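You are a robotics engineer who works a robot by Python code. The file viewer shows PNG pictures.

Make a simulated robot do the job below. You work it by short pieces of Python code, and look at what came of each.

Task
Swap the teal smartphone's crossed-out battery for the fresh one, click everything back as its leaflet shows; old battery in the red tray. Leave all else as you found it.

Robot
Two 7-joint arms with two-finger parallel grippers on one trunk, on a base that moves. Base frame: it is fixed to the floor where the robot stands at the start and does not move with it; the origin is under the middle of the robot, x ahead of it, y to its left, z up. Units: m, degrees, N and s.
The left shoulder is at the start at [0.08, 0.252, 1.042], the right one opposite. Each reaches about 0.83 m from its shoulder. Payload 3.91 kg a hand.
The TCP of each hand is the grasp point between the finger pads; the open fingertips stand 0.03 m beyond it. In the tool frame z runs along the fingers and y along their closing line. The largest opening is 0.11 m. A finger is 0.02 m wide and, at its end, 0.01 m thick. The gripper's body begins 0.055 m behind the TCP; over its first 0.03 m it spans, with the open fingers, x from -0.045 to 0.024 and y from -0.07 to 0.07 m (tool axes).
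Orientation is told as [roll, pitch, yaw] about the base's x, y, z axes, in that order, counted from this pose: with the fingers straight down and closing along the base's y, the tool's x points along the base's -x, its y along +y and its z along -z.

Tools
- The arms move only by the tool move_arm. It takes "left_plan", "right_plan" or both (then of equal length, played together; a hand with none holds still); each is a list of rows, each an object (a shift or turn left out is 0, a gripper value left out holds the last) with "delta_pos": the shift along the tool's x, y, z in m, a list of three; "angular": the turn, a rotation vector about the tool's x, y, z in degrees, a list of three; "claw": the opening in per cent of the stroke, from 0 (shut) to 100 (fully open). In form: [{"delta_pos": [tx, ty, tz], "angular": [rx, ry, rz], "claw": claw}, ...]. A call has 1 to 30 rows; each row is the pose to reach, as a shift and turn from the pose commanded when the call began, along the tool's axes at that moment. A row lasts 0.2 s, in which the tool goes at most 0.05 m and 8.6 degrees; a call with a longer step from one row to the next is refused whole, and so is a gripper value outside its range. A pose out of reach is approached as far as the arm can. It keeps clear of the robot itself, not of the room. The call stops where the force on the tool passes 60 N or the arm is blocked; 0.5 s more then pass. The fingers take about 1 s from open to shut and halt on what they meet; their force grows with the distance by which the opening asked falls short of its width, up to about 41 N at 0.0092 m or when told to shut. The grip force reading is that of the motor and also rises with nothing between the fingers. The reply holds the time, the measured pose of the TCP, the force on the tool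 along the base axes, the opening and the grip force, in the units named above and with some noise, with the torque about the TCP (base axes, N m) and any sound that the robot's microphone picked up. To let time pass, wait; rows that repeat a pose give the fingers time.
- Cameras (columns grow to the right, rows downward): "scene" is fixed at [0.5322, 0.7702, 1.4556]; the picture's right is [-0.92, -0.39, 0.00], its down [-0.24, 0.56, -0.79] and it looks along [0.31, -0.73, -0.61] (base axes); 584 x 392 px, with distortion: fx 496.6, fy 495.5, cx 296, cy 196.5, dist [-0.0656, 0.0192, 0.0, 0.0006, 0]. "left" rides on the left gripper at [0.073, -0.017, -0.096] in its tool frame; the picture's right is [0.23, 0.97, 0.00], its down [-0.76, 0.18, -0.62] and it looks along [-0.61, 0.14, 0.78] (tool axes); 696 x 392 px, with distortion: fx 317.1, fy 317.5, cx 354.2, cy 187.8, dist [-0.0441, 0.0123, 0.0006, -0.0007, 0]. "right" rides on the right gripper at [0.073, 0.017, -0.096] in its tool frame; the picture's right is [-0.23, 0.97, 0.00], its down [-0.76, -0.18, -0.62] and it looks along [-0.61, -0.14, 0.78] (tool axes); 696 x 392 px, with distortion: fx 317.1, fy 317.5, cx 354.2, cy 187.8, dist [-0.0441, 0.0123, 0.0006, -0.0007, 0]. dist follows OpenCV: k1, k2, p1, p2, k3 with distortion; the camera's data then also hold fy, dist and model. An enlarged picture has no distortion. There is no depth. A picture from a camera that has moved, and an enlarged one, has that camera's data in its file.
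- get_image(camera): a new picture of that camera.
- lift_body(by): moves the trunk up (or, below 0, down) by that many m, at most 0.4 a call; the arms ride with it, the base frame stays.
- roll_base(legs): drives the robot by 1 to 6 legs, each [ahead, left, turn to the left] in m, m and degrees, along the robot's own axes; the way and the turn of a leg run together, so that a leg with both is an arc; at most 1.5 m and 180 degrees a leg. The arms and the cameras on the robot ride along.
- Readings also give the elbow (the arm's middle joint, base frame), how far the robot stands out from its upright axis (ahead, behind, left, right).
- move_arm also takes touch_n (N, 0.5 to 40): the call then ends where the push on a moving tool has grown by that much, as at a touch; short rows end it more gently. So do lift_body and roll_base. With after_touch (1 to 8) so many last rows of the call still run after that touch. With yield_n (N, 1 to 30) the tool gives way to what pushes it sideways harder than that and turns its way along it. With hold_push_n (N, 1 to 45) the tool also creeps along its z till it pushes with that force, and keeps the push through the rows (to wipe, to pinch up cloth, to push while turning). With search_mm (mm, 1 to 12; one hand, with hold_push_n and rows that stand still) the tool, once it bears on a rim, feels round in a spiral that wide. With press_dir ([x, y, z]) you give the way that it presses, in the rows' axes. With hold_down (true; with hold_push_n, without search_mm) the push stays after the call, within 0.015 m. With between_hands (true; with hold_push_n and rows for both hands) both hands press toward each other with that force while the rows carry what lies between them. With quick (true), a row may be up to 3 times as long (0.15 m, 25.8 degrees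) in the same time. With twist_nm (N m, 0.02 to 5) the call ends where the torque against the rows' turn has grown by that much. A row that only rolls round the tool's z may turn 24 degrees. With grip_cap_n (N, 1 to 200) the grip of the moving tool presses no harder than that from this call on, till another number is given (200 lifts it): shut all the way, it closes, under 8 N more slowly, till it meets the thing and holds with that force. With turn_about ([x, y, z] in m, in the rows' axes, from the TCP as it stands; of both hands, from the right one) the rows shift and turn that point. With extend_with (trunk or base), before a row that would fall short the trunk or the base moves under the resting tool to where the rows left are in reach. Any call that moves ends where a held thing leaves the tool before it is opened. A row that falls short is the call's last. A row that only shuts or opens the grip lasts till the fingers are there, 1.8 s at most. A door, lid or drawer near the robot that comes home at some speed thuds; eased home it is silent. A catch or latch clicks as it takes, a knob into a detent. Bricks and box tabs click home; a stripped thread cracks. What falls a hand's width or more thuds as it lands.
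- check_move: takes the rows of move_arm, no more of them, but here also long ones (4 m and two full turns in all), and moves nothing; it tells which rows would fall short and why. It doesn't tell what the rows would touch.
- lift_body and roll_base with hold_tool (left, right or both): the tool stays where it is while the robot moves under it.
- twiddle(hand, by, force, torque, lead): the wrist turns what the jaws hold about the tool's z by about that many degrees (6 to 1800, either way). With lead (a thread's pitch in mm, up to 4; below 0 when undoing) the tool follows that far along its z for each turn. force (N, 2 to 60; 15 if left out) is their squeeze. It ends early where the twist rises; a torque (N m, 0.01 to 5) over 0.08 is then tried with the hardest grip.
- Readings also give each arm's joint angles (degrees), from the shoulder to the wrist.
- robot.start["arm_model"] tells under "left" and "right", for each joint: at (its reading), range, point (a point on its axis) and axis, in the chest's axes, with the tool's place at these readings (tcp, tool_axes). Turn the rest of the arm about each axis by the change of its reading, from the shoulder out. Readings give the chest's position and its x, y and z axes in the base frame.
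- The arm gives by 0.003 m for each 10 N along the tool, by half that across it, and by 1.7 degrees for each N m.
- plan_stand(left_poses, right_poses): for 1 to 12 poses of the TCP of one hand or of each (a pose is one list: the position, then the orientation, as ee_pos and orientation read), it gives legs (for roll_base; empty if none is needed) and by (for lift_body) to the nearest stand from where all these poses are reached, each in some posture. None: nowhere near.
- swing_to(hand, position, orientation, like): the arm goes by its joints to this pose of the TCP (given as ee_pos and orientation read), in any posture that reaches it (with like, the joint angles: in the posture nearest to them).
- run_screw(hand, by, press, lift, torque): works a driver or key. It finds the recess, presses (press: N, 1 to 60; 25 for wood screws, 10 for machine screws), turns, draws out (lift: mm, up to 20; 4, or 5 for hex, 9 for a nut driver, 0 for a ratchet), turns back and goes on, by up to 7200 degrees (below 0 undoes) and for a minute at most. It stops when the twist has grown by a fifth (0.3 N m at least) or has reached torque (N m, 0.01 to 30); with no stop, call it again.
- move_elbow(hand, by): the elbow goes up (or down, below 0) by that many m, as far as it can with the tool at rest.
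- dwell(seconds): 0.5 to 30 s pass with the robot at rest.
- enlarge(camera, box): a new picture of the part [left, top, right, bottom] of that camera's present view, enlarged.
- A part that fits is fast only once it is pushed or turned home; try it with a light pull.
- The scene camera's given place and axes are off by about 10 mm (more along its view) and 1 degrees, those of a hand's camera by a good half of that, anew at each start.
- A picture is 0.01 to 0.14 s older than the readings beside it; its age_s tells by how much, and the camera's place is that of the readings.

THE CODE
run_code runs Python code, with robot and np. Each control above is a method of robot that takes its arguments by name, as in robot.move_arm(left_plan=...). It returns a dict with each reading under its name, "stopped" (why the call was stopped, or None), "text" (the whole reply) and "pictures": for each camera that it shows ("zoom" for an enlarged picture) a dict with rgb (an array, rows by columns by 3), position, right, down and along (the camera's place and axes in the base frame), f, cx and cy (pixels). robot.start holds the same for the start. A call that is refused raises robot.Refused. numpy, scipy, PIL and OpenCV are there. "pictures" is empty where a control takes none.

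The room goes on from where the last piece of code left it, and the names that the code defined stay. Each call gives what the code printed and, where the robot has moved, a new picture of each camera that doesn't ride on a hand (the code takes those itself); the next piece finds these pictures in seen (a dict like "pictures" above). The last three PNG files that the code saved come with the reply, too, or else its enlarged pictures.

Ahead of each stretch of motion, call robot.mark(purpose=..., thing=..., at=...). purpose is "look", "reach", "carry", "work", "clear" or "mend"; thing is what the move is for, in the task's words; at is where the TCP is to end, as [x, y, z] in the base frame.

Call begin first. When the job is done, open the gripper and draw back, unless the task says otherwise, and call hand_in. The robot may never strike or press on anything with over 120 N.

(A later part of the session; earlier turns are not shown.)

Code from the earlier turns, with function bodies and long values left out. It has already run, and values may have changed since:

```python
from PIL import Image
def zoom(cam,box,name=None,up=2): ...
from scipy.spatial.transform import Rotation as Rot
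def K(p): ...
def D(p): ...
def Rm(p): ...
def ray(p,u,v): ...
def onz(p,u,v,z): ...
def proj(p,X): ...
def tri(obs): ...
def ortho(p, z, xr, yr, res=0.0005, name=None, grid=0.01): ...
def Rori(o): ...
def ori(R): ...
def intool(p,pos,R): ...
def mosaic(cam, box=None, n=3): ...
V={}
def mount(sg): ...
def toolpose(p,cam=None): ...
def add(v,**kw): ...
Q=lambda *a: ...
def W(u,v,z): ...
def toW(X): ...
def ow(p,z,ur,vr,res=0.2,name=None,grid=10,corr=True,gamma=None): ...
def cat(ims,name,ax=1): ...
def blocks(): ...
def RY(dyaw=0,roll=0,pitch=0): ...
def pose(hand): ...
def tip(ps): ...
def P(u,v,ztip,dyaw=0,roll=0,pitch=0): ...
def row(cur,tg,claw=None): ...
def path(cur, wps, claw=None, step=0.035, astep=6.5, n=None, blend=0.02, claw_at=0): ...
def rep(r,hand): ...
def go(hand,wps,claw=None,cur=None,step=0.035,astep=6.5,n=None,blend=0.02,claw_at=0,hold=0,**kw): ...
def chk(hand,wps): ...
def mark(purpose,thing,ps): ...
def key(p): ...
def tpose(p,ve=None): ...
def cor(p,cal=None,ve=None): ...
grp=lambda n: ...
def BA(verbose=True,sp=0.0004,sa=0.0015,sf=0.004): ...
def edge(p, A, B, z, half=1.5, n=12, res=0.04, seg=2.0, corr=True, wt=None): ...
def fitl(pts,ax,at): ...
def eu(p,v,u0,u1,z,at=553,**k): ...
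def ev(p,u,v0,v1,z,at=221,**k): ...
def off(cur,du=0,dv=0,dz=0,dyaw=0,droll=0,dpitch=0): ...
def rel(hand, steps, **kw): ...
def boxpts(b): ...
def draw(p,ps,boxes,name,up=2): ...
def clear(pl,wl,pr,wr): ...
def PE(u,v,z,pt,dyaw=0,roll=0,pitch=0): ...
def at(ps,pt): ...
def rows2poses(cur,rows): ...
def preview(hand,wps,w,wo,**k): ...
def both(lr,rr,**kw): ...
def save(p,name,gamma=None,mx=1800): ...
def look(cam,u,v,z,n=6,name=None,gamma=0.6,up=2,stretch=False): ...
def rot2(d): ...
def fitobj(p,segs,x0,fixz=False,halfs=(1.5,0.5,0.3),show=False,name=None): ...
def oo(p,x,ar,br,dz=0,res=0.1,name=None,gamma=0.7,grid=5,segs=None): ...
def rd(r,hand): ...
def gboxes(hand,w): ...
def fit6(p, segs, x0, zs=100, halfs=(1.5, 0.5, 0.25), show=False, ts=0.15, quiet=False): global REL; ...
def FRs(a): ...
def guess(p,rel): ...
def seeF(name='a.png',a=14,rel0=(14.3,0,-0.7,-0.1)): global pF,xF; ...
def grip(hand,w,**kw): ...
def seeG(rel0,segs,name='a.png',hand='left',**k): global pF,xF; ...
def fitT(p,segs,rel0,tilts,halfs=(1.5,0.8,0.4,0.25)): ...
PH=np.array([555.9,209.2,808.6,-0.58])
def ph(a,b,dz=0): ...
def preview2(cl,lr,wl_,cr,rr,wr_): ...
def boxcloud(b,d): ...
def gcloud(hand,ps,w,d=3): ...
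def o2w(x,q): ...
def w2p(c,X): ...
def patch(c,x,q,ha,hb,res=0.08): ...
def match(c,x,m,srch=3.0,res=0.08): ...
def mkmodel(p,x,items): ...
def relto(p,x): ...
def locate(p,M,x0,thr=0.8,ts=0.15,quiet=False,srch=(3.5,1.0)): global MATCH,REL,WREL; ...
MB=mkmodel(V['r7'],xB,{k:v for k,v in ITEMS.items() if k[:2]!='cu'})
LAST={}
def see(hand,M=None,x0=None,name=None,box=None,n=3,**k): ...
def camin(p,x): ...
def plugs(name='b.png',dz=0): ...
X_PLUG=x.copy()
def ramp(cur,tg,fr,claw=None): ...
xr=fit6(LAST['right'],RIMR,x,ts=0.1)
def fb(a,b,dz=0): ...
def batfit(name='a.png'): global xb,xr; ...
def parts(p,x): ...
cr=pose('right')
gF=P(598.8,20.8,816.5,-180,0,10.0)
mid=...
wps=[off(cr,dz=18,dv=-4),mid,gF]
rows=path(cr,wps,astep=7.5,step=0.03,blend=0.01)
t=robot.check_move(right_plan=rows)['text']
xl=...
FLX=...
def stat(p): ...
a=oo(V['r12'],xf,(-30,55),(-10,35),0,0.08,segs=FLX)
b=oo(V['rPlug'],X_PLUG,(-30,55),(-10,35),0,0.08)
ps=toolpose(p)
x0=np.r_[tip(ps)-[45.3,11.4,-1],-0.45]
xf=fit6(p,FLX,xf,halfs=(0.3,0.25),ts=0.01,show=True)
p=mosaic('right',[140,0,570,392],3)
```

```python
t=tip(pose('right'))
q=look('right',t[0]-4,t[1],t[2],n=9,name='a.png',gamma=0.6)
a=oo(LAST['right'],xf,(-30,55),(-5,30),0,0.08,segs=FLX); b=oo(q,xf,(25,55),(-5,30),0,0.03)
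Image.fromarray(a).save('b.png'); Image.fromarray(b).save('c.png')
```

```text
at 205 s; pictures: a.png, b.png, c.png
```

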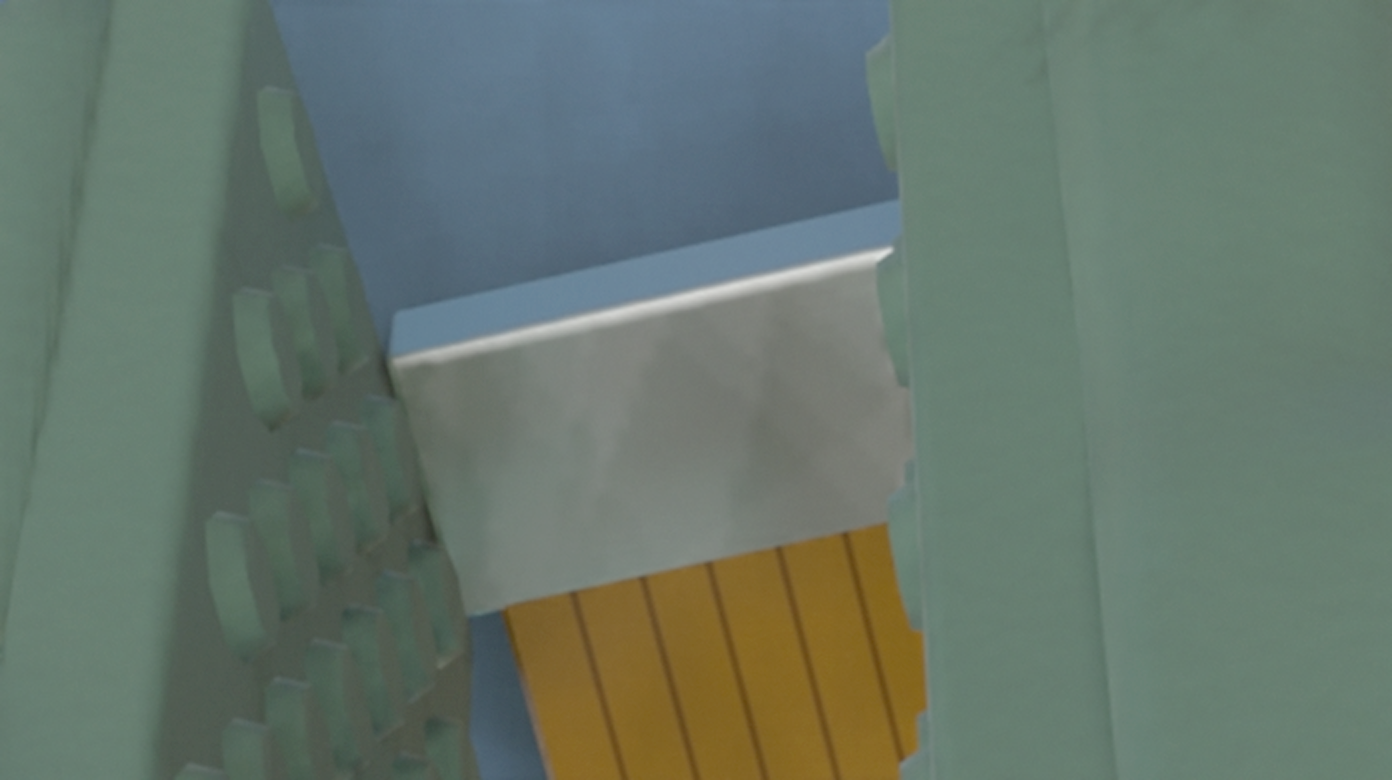

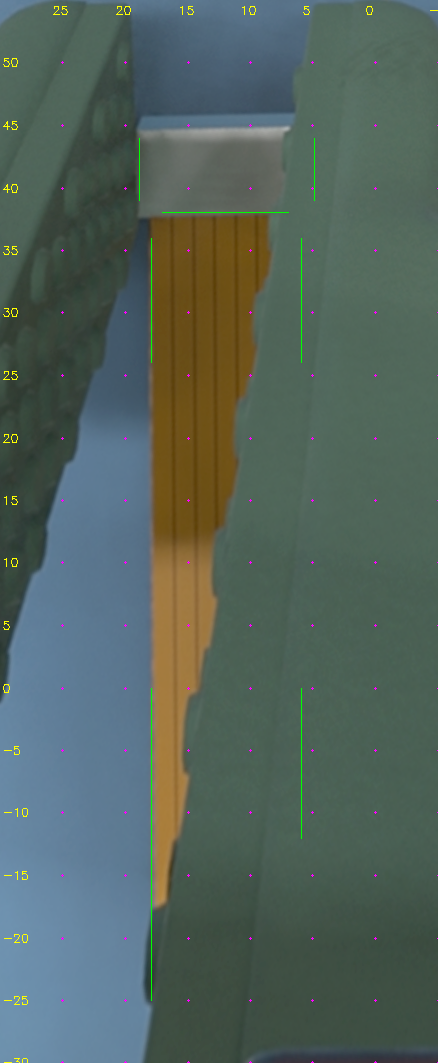

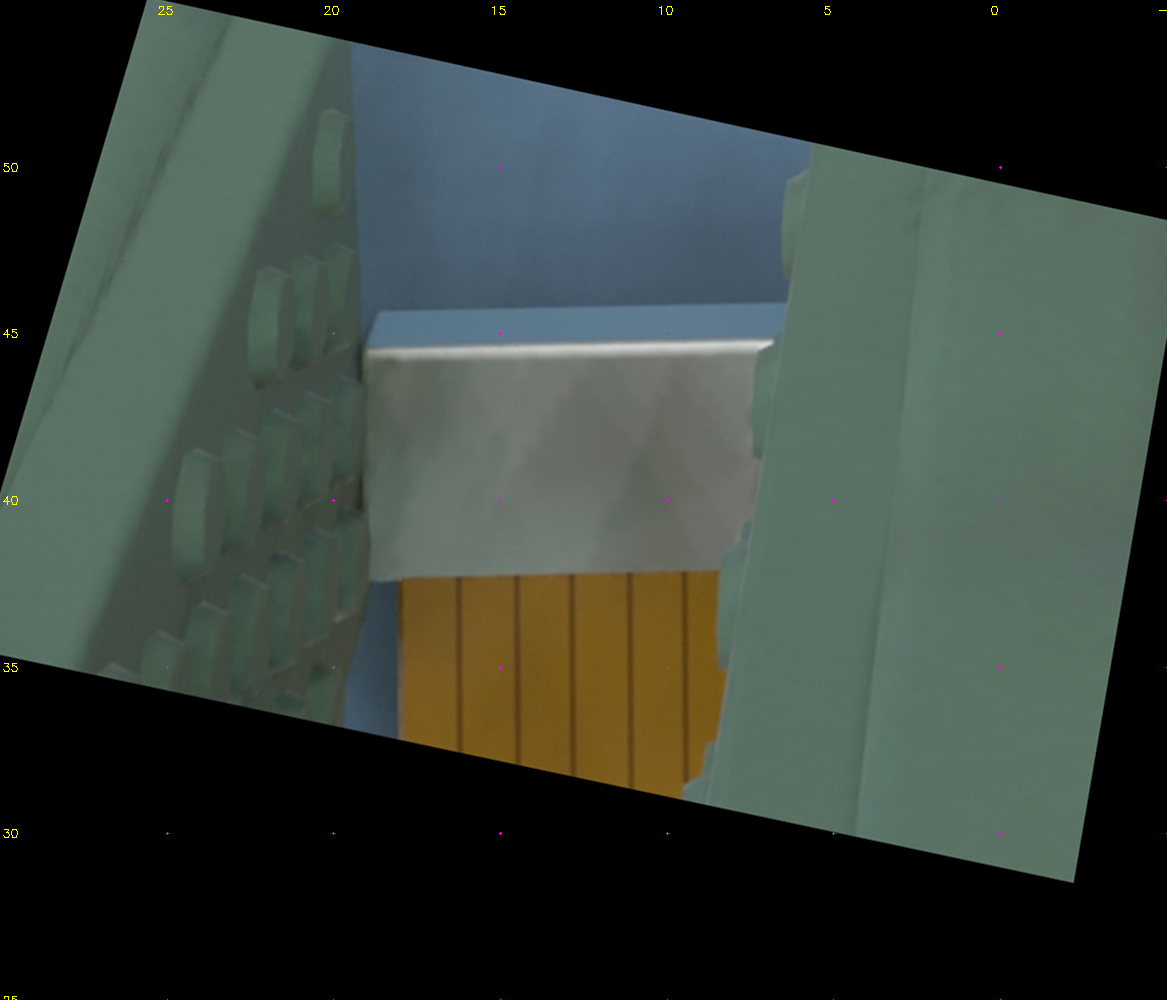

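```python
cr=pose('right')
gP=P(*ph(45.4,11.6,3.5),-1.7+179.8,0,9.8)
def soft(rows,f=0.75):
    rows=list(rows); rows.insert(-1,{k:((f*np.array(rows[-1][k])+(1-f)*np.array(rows[-2].get(k,rows[-1][k]))).tolist()) for k in rows[-1]}); return rows
wps=[off(cr,dz=14,dv=2),off(gP,dz=10,dv=-8),gP]
preview('right',wps,13,0,step=0.03,blend=0.012)
rows=soft(path(cr,wps,step=0.03,blend=0.012))
t=robot.check_move(right_plan=rows)['text']; print(t)
def flexfit():
    global xr,xl
    p=mosaic('right',[140,0,570,392],3); LAST['right']=p; save(p,'r.png',0.7)
    x=locate(p,MB,PH,srch=(7,3,1),ts=0.03)
    xr=fit6(p,[(81,-26,81,26,0),(-35,-37.1,68,-37.1,0),(58,37.1,69,37.1,0)],x,show=True,halfs=(0.8,0.3),ts=0.03)
    xl=see('left',name='l.png',ts=0.03)
if 'every row' in t:
    mark('carry','flex cable',gP)
    r=robot.move_arm(right_plan=rows); rep(r,'right')
    flexfit()
    xp=fit6(V['rPlug'],[(81,-26,81,26,0),(-35,-37.1,68,-37.1,0),(58,37.1,69,37.1,0)],X_PLUG,show=True,halfs=(0.8,0.3),ts=0.03)
```

```text
rows 9 clear [170.3, 153.6, 128.1, 105.3, 86.9, 70.6, 42.3, 23.5, 17.9] low [819, 823, 823, 822, 821, 821, 820, 815, 810]
every row is in reach
right t 207.2 tip [593.26 217.58 812.14] ori [  0.29   9.68 178.13] | read [595.3 219.2 810.4] F [ 0.1 -0.2  0.1] M [-0.01 -0.01  0.01] w 0.0129 g 24.2 stop None
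    {"right joints allow a turn about the tool's z of": [90.0, -250.0]}
right obj [547.52 206.67 809.66  -1.28  -0.     0.  ] tip-obj [ 45.49  11.93   2.48 179.41] wedge [35.6 12.   0.8] tilt [0.29 9.68] n 4 / 6 med 0.9
   res [(0.0, 0.01), (-0.0, 0.01), (-0.0, 0.0)]
obj [548.06 206.75 809.48  -1.45  -0.    -0.  ]  tip-obj [ 44.91  11.97   2.66 179.58] tilt [0.29 9.68] mad 0.002
left obj [547.98 208.33 807.54  -1.53   0.     0.01] tip-obj [-52.57  24.54  30.71 101.14] wedge [-53.8  30.6  22.8] tilt [-0.45 51.93] n 7 / 7 med 0.27
   res [(-0.0, 0.01), (-0.0, 0.01), (0.0, 0.01)]
obj [552.61 208.49 809.71  -0.95  -0.    -0.  ]  tip-obj [ 44.49  11.62  -1.58 180.18] tilt [-0.05 10.03] mad 0.006
at 207 s; pictures: scene, r.png, l.png
```

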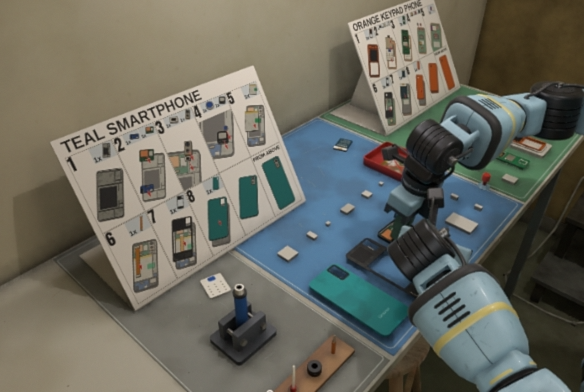

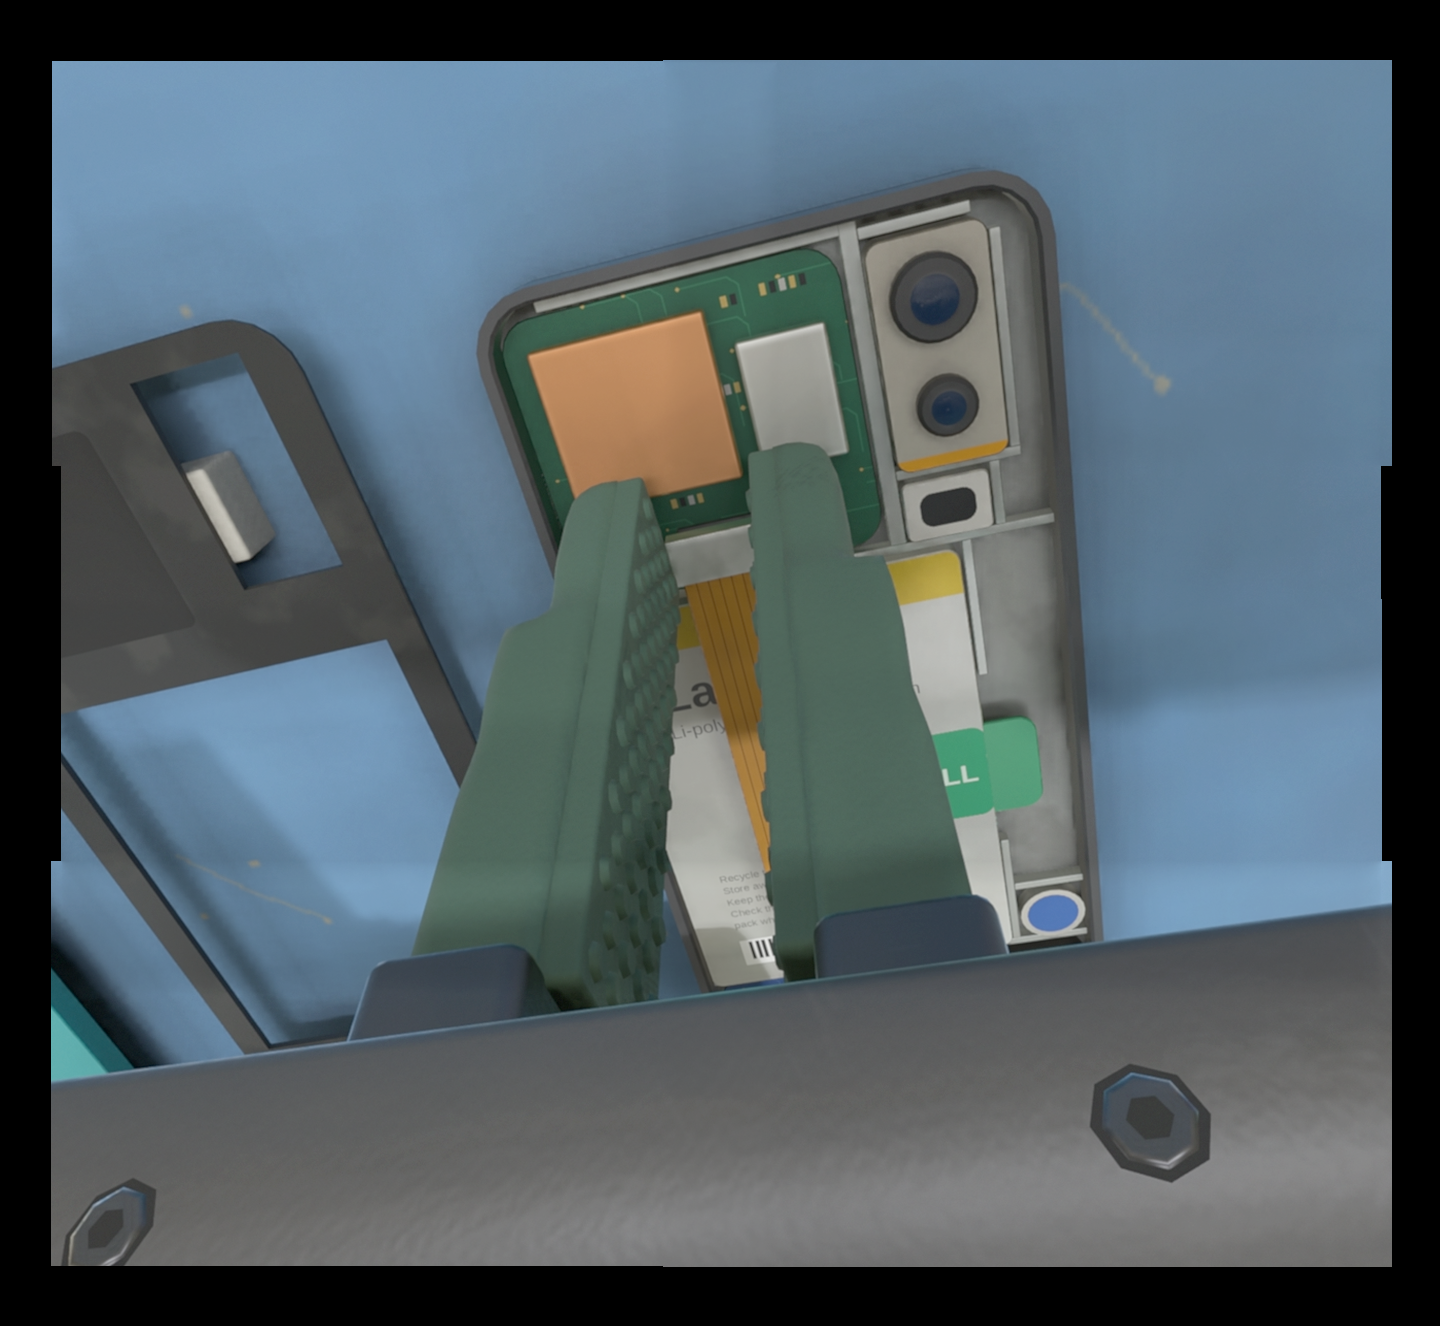

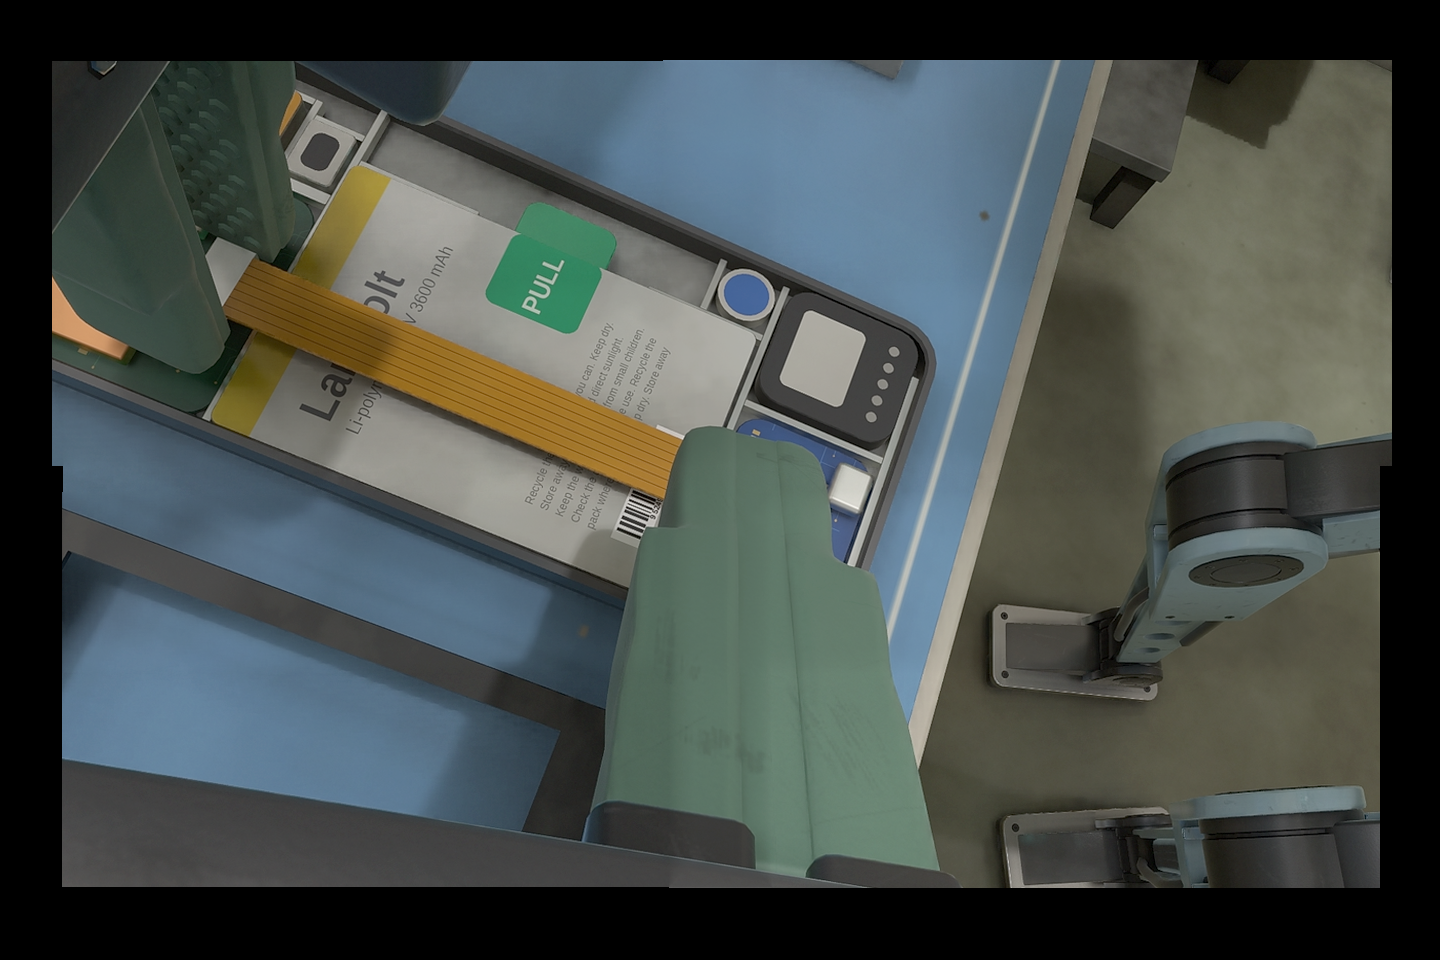

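```python
RIML2=[(-68,-37.1,25,-37.1,0),(-81,-26,-81,5,0),(-35,35.3,55,35.3,0),(32.9,-33,32.9,-24,-2.7)]
xl2=fit6(LAST['left'],RIML2[:3],xl,show=True,halfs=(0.6,0.3),ts=0.03,zs=0.3)
a=oo(LAST['right'],xr,(-85,85),(-40,40),4.2,0.12); b=oo(LAST['left'],xl2,(-85,85),(-40,40),4.2,0.12)
Image.fromarray(np.hstack([a,b])).save('a.png')
```

```text
   res [(-0.0, 0.02), (-0.01, 0.07), (-0.0, 0.03)]
obj [547.51 207.51 806.4   -1.13   0.48  -0.  ]  tip-obj [-51.94  25.73  32.29 100.74] tilt [-0.45 51.93] mad 0.018
at 207 s; pictures: a.png
```

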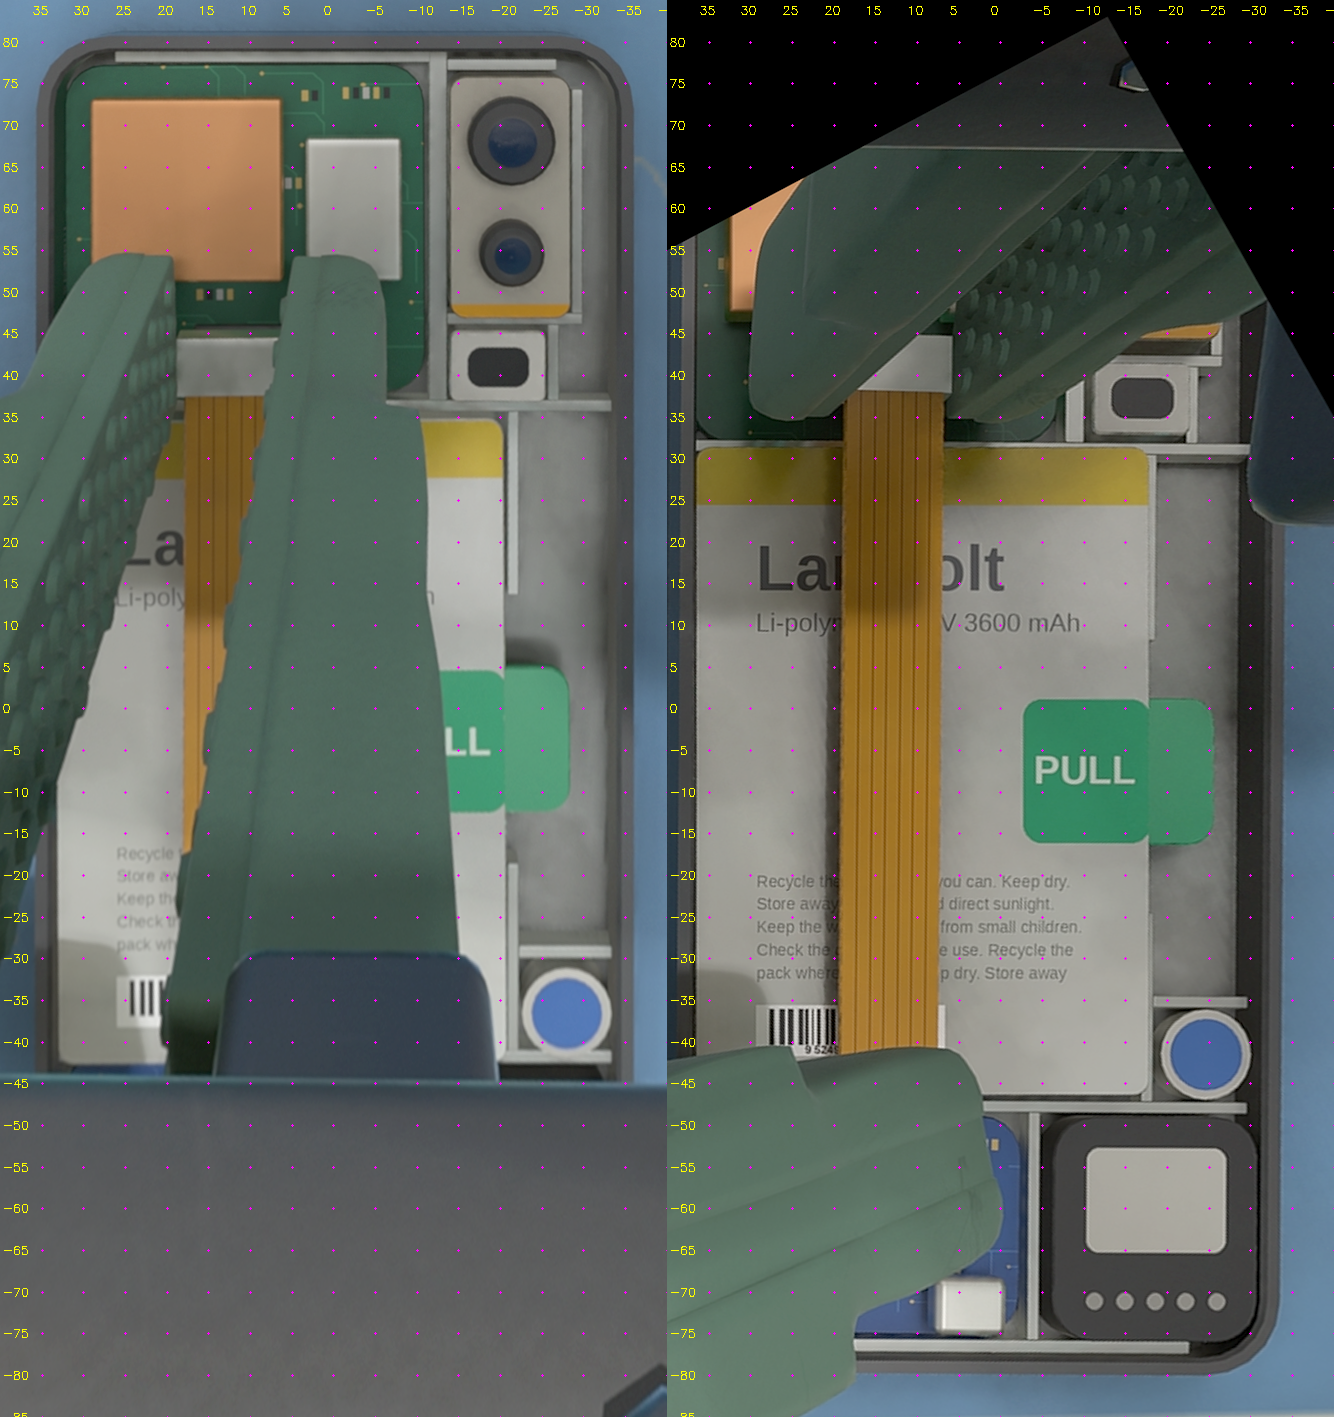

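```python
def eo(p,x,A,B,dz,half=0.8,n=10):
    c=cor(p,ve={}); f=lambda q:x[:2]+rot2(x[3])@np.array(q,float)
    pts=edge(c,f(A),f(B),x[2]+dz,half=half,n=n,corr=False,res=0.02); return (pts-x[:2])@rot2(x[3])
def flexedges(p,x,dz,ar=(-12,36),b=17.9):
    e=eo(p,x,(ar[0],b),(ar[1],b),dz,n=20,half=1.0); k=np.polyfit(e[:,0],e[:,1],1); ok=np.abs(np.polyval(k,e[:,0])-e[:,1])<0.15; k=np.polyfit(e[ok,0],e[ok,1],1)
    g=eo(p,x,(37.7,9.5),(37.7,14),dz,n=5,half=1.2)
    print('edge b at far plug %.2f near plug %.2f yaw %.2f | plug a %.2f'%(np.polyval(k,41.5),np.polyval(k,-55.5),np.degrees(k[0]),np.median(g[:,0])),ok.sum())
flexedges(V['rPlug'],xp,0); flexedges(LAST['right'],xr,4.2)
xl0=locate(V['lPlug'],MB,[553.9,207.4,808.1,-0.96],ts=0.03); flexedges(V['lPlug'],xl0,0,b=5.9)
flexedges(LAST['left'],xl,4.0,ar=(-32,36),b=5.9)
xl3=fit6(LAST['left'],RIML2[:2]+[(-35,37.1,55,37.1,0)],xl,show=True,halfs=(0.5,0.3),ts=0.01,zs=0.3); flexedges(LAST['left'],xl3,4.0,ar=(-32,36),b=5.9)
xl4=fit6(V['lPlug'],RIML2[:2]+[(-15,37.1,55,37.1,0)],xl0,show=True,halfs=(0.5,0.3),ts=0.01,zs=0.3); flexedges(V['lPlug'],xl4,0,b=5.9)
```

```text
edge b at far plug 17.73 near plug 18.37 yaw -0.38 | plug a 37.34 20
edge b at far plug 17.86 near plug 18.26 yaw -0.24 | plug a 37.54 19
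left obj [553.96 207.42 808.14  -0.97   0.     0.  ] tip-obj [-29.56  22.21   6.96 111.64] wedge [-31.7  27.5  -1.3] tilt [-1.54 55.37] n 10 / 10 med 0.2
edge b at far plug 5.81 near plug 6.43 yaw -0.37 | plug a 37.74 19
edge b at far plug 6.73 near plug 6.72 yaw 0.01 | plug a 37.10 19
   res [(0.0, 0.02), (0.0, 0.01), (-0.0, 0.01)]
obj [547.91 208.04 807.13  -1.52  -0.     0.  ]  tip-obj [-52.51  24.84  31.12 101.12] tilt [-0.45 51.93] mad 0.001
edge b at far plug 6.75 near plug 6.74 yaw 0.01 | plug a 37.38 18
   res [(-0.0, 0.01), (0.0, 0.01), (0.0, 0.01)]
obj [553.57 207.41 808.17  -0.97  -0.    -0.  ]  tip-obj [-29.17  22.22   6.92 111.65] tilt [-1.54 55.37] mad 0.001
edge b at far plug 5.89 near plug 6.41 yaw -0.30 | plug a 38.12 20
at 207 s; pictures: none, as the robot has not moved
```

```python
PH[:]=[548.2,207.8,808.3,-1.5]
r=rel('right',[(0.05,-0.2,-1.0,0),(0.1,-0.35,-2.2,0),(0.1,-0.35,-2.8,0),(0.1,-0.35,-3.0,0)])
def flexall(dz=0):
    flexfit(); flexedges(LAST['right'],xr,dz)
    y=fit6(LAST['left'],RIML2[:2]+[(-25,37.1,55,37.1,0)],xl,halfs=(0.5,0.3),ts=0.01,zs=0.3); flexedges(LAST['left'],y,dz,ar=(-25,36),b=5.9)
    a=oo(LAST['right'],xr,(-85,85),(-40,40),dz,0.12); b=oo(LAST['left'],y,(-85,85),(-40,40),dz,0.12)
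    Image.fromarray(np.hstack([a,b])).save('a.png')
flexall()
```

```text
right t 208.2 tip [594.26 217.91 808.55] ori [  0.19   9.58 178.11] | read [596.  217.4 809. ] F [-0.2  0.3  1. ] M [-0.04  0.01  0.01] w 0.0129 g 23.6 stop None
    {"right joints allow a turn about the tool's z of": [90.0, -250.0]}
right obj [547.97 207.62 808.36  -1.23  -0.     0.  ] tip-obj [ 46.06  11.28   0.2  179.34] wedge [36.2 11.4 -1.5] tilt [0.19 9.58] n 3 / 5 med 0.95
   res [(0.01, 0.01), (0.0, 0.01), (-0.0, 0.0)]
obj [548.58 207.72 808.4   -1.44  -0.    -0.  ]  tip-obj [ 45.41  11.34   0.15 179.55] tilt [0.19 9.58] mad 0.005
left obj [547.92 208.36 807.54  -1.53   0.     0.01] tip-obj [-52.69  24.75  30.61 101.16] wedge [-53.9  30.8  22.7] tilt [-0.44 51.93] n 7 / 7 med 0.26
edge b at far plug 17.47 near plug 18.40 yaw -0.55 | plug a 37.24 18
obj [547.85 208.08 807.14  -1.52  -0.     0.  ]  tip-obj [-52.63  25.04  31.02 101.15] tilt [-0.44 51.93] mad 0.001
edge b at far plug 5.84 near plug 4.93 yaw 0.54 | plug a 38.78 2
at 208 s; pictures: scene, r.png, l.png, a.png
```

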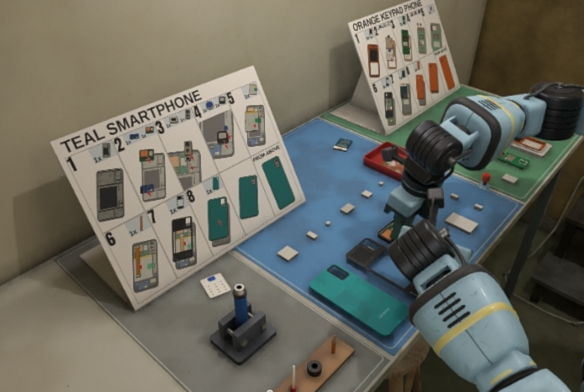

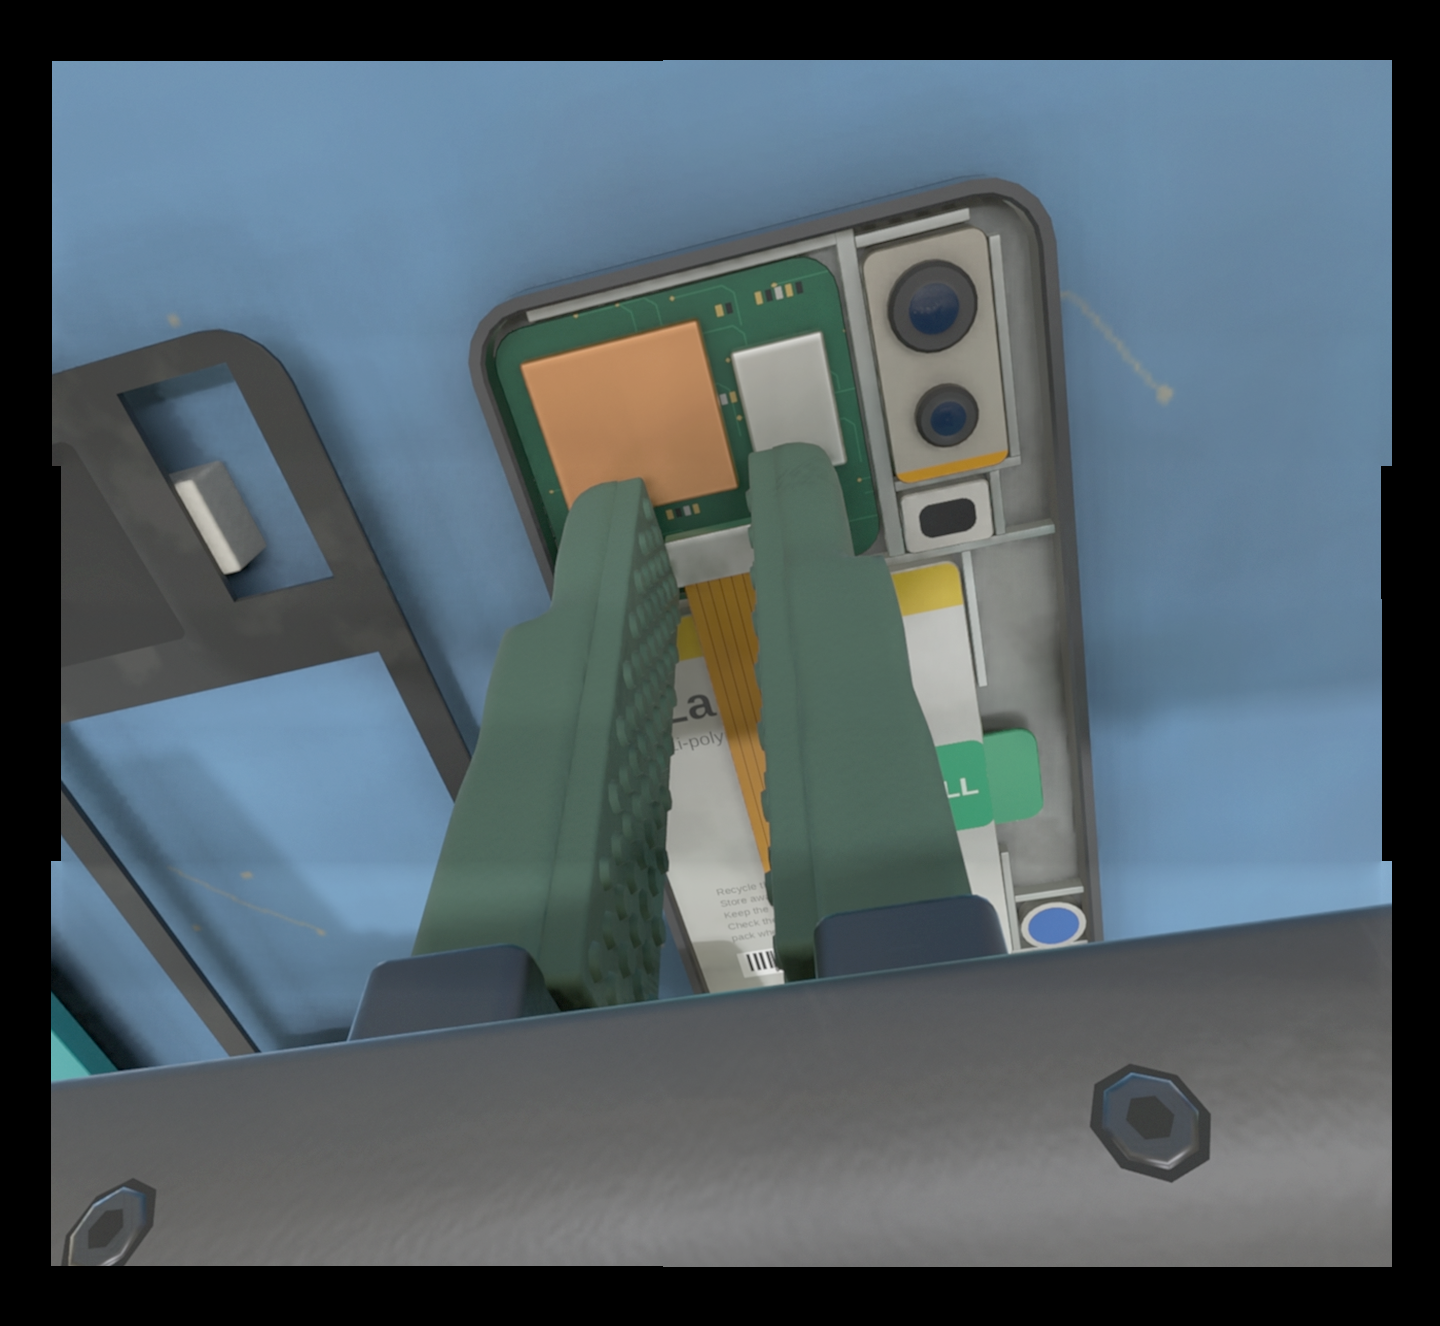

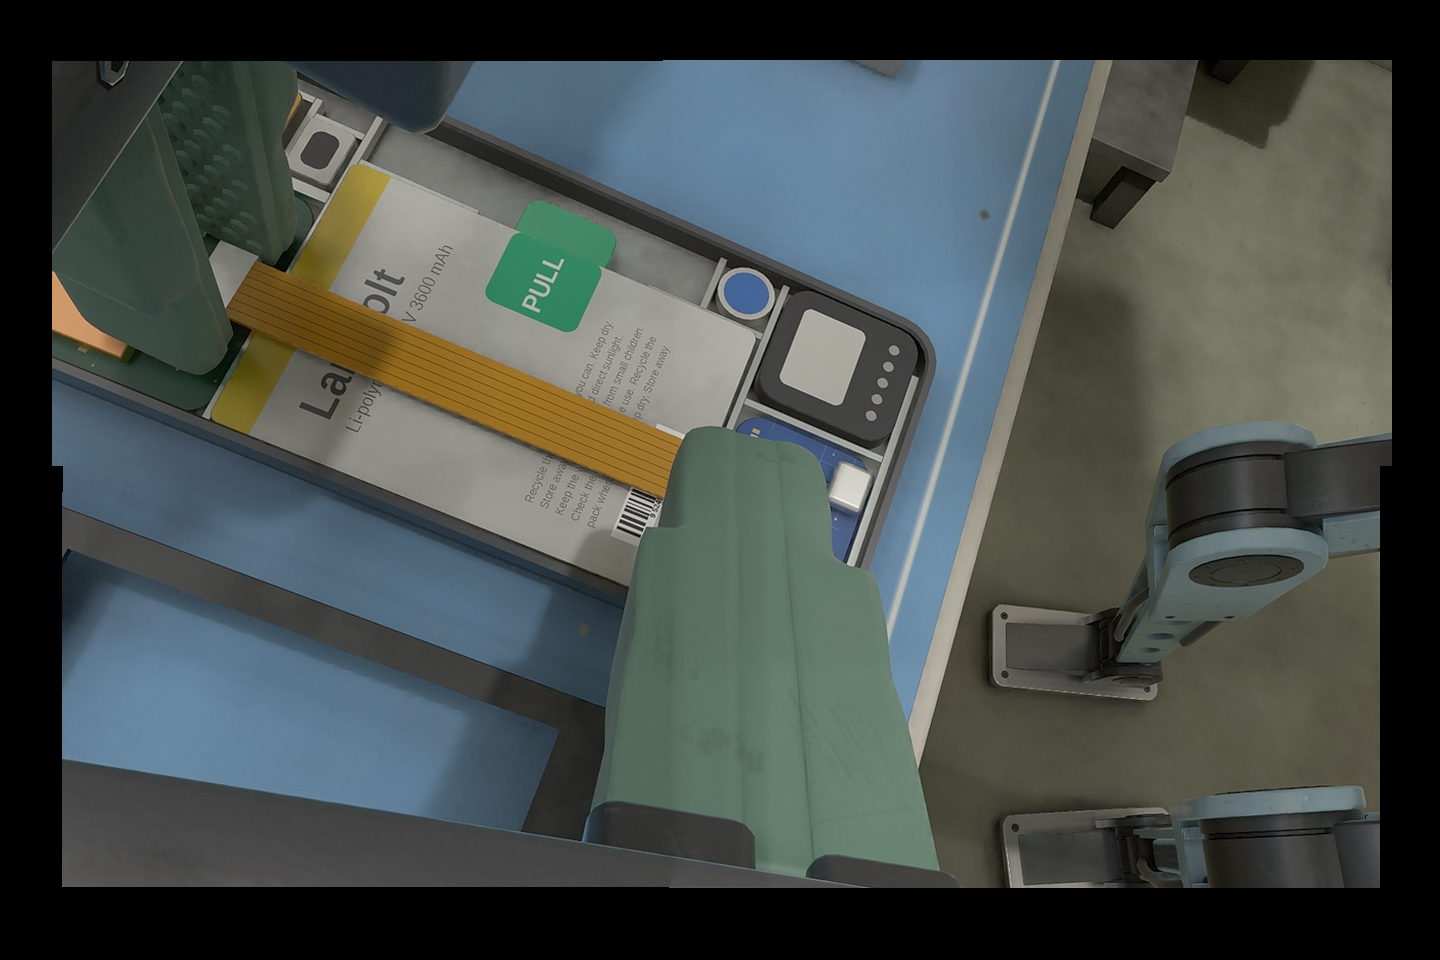

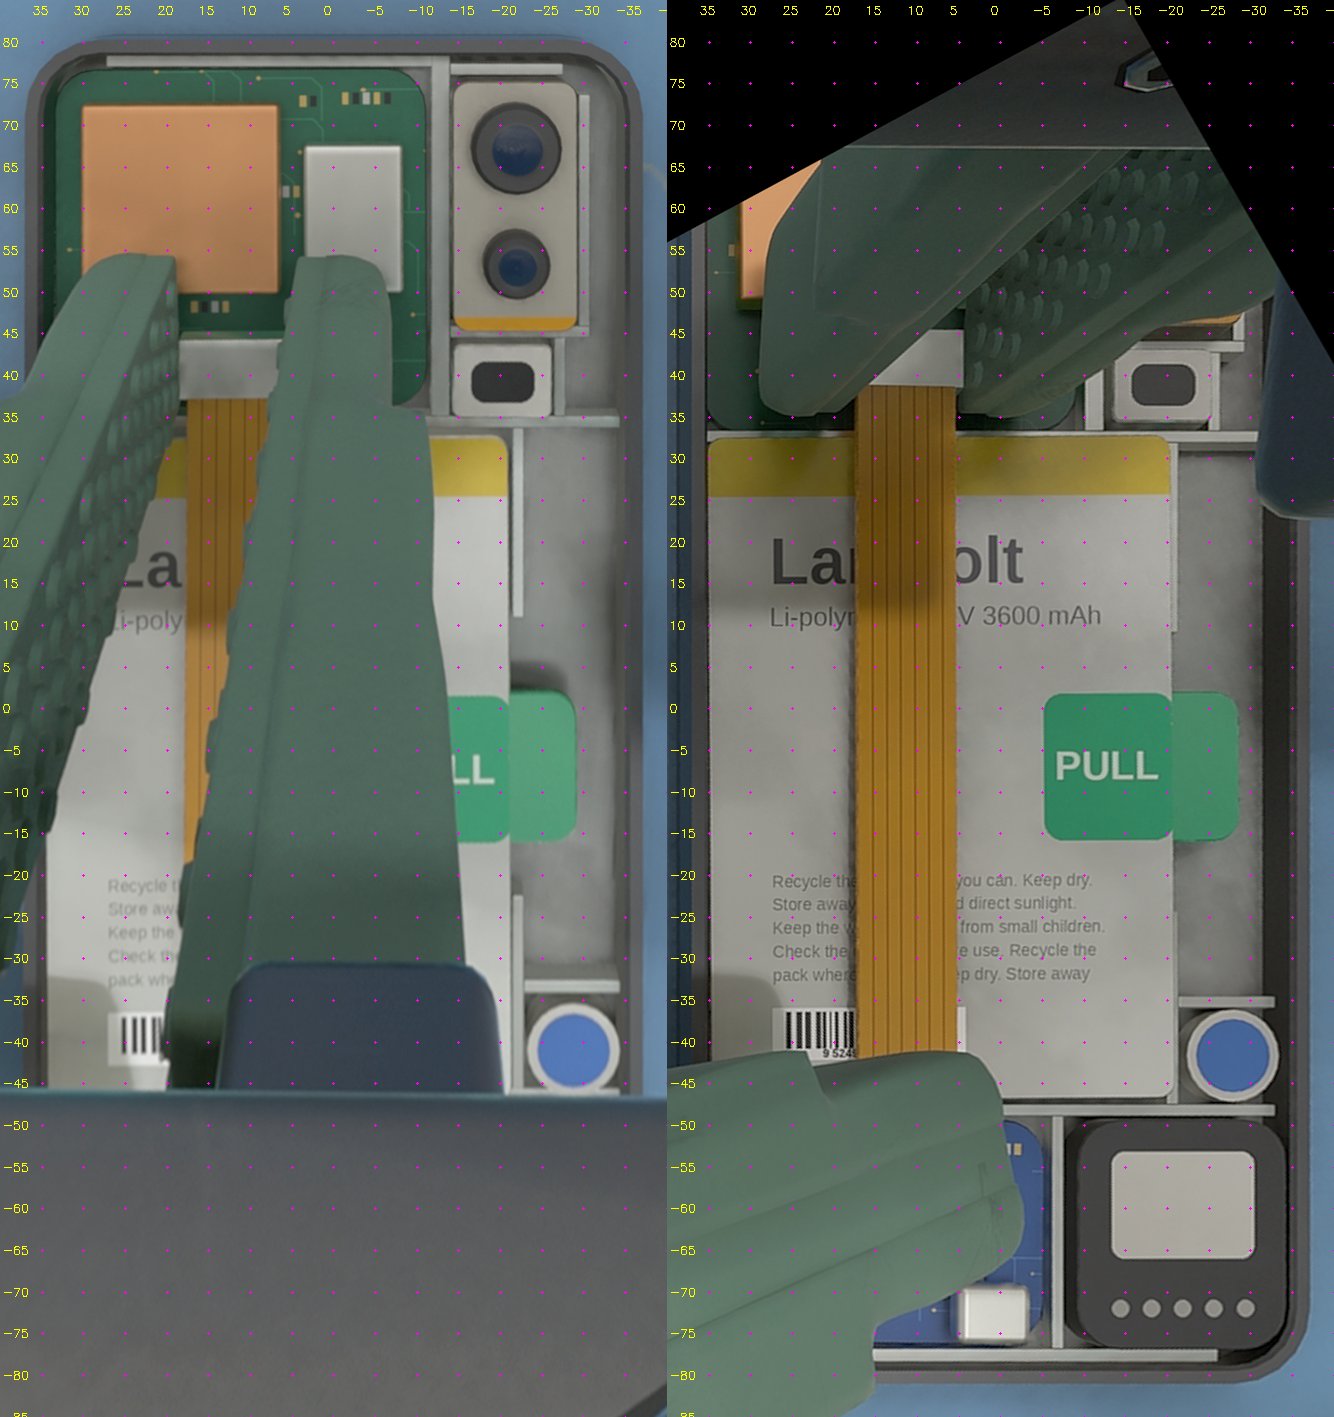

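```python
mark('work','flex cable',off(pose('right'),dz=-1))
r=rel('right',[(-0.2,0.2,-0.7,0),(-0.3,0.2,-1.8,0),(-0.3,0.2,-3.2,0),(-0.3,0.2,-4.2,0)])
flexall()
```

```text
right t 209.3 tip [595.32 218.11 807.29] ori [  0.33   9.71 178.17] | read [594.8 217.6 807.8] F [-2.4 -0.4  7.2] M [-0.02  0.1  -0.02] w 0.0129 g 24.1 stop None
    {"right joints allow a turn about the tool's z of": [100.0, -250.0]}
right obj [548.71 207.52 807.87  -1.24  -0.     0.  ] tip-obj [ 46.36  11.6   -0.57 179.42] wedge [36.5 11.7 -2.3] tilt [0.33 9.71] n 3 / 6 med 1.15
   res [(0.0, 0.01), (-0.0, 0.01), (-0.0, 0.0)]
obj [549.32 207.6  807.77  -1.43  -0.    -0.  ]  tip-obj [ 45.73  11.65  -0.48 179.6 ] tilt [0.33 9.71] mad 0.001
left obj [547.85 207.98 807.96  -1.46  -0.     0.01] tip-obj [-53.15  24.57  31.18 101.15] wedge [-54.3  30.6  23.3] tilt [-0.35 51.9 ] n 7 / 7 med 0.24
edge b at far plug 17.72 near plug 18.85 yaw -0.67 | plug a 37.80 17
obj [547.77 207.7  807.55  -1.45  -0.     0.  ]  tip-obj [-53.07  24.86  31.59 101.14] tilt [-0.35 51.9 ] mad 0.002
edge b at far plug 5.93 near plug 5.23 yaw 0.41 | plug a 38.80 19
at 209 s; pictures: scene, r.png, l.png, a.png
```

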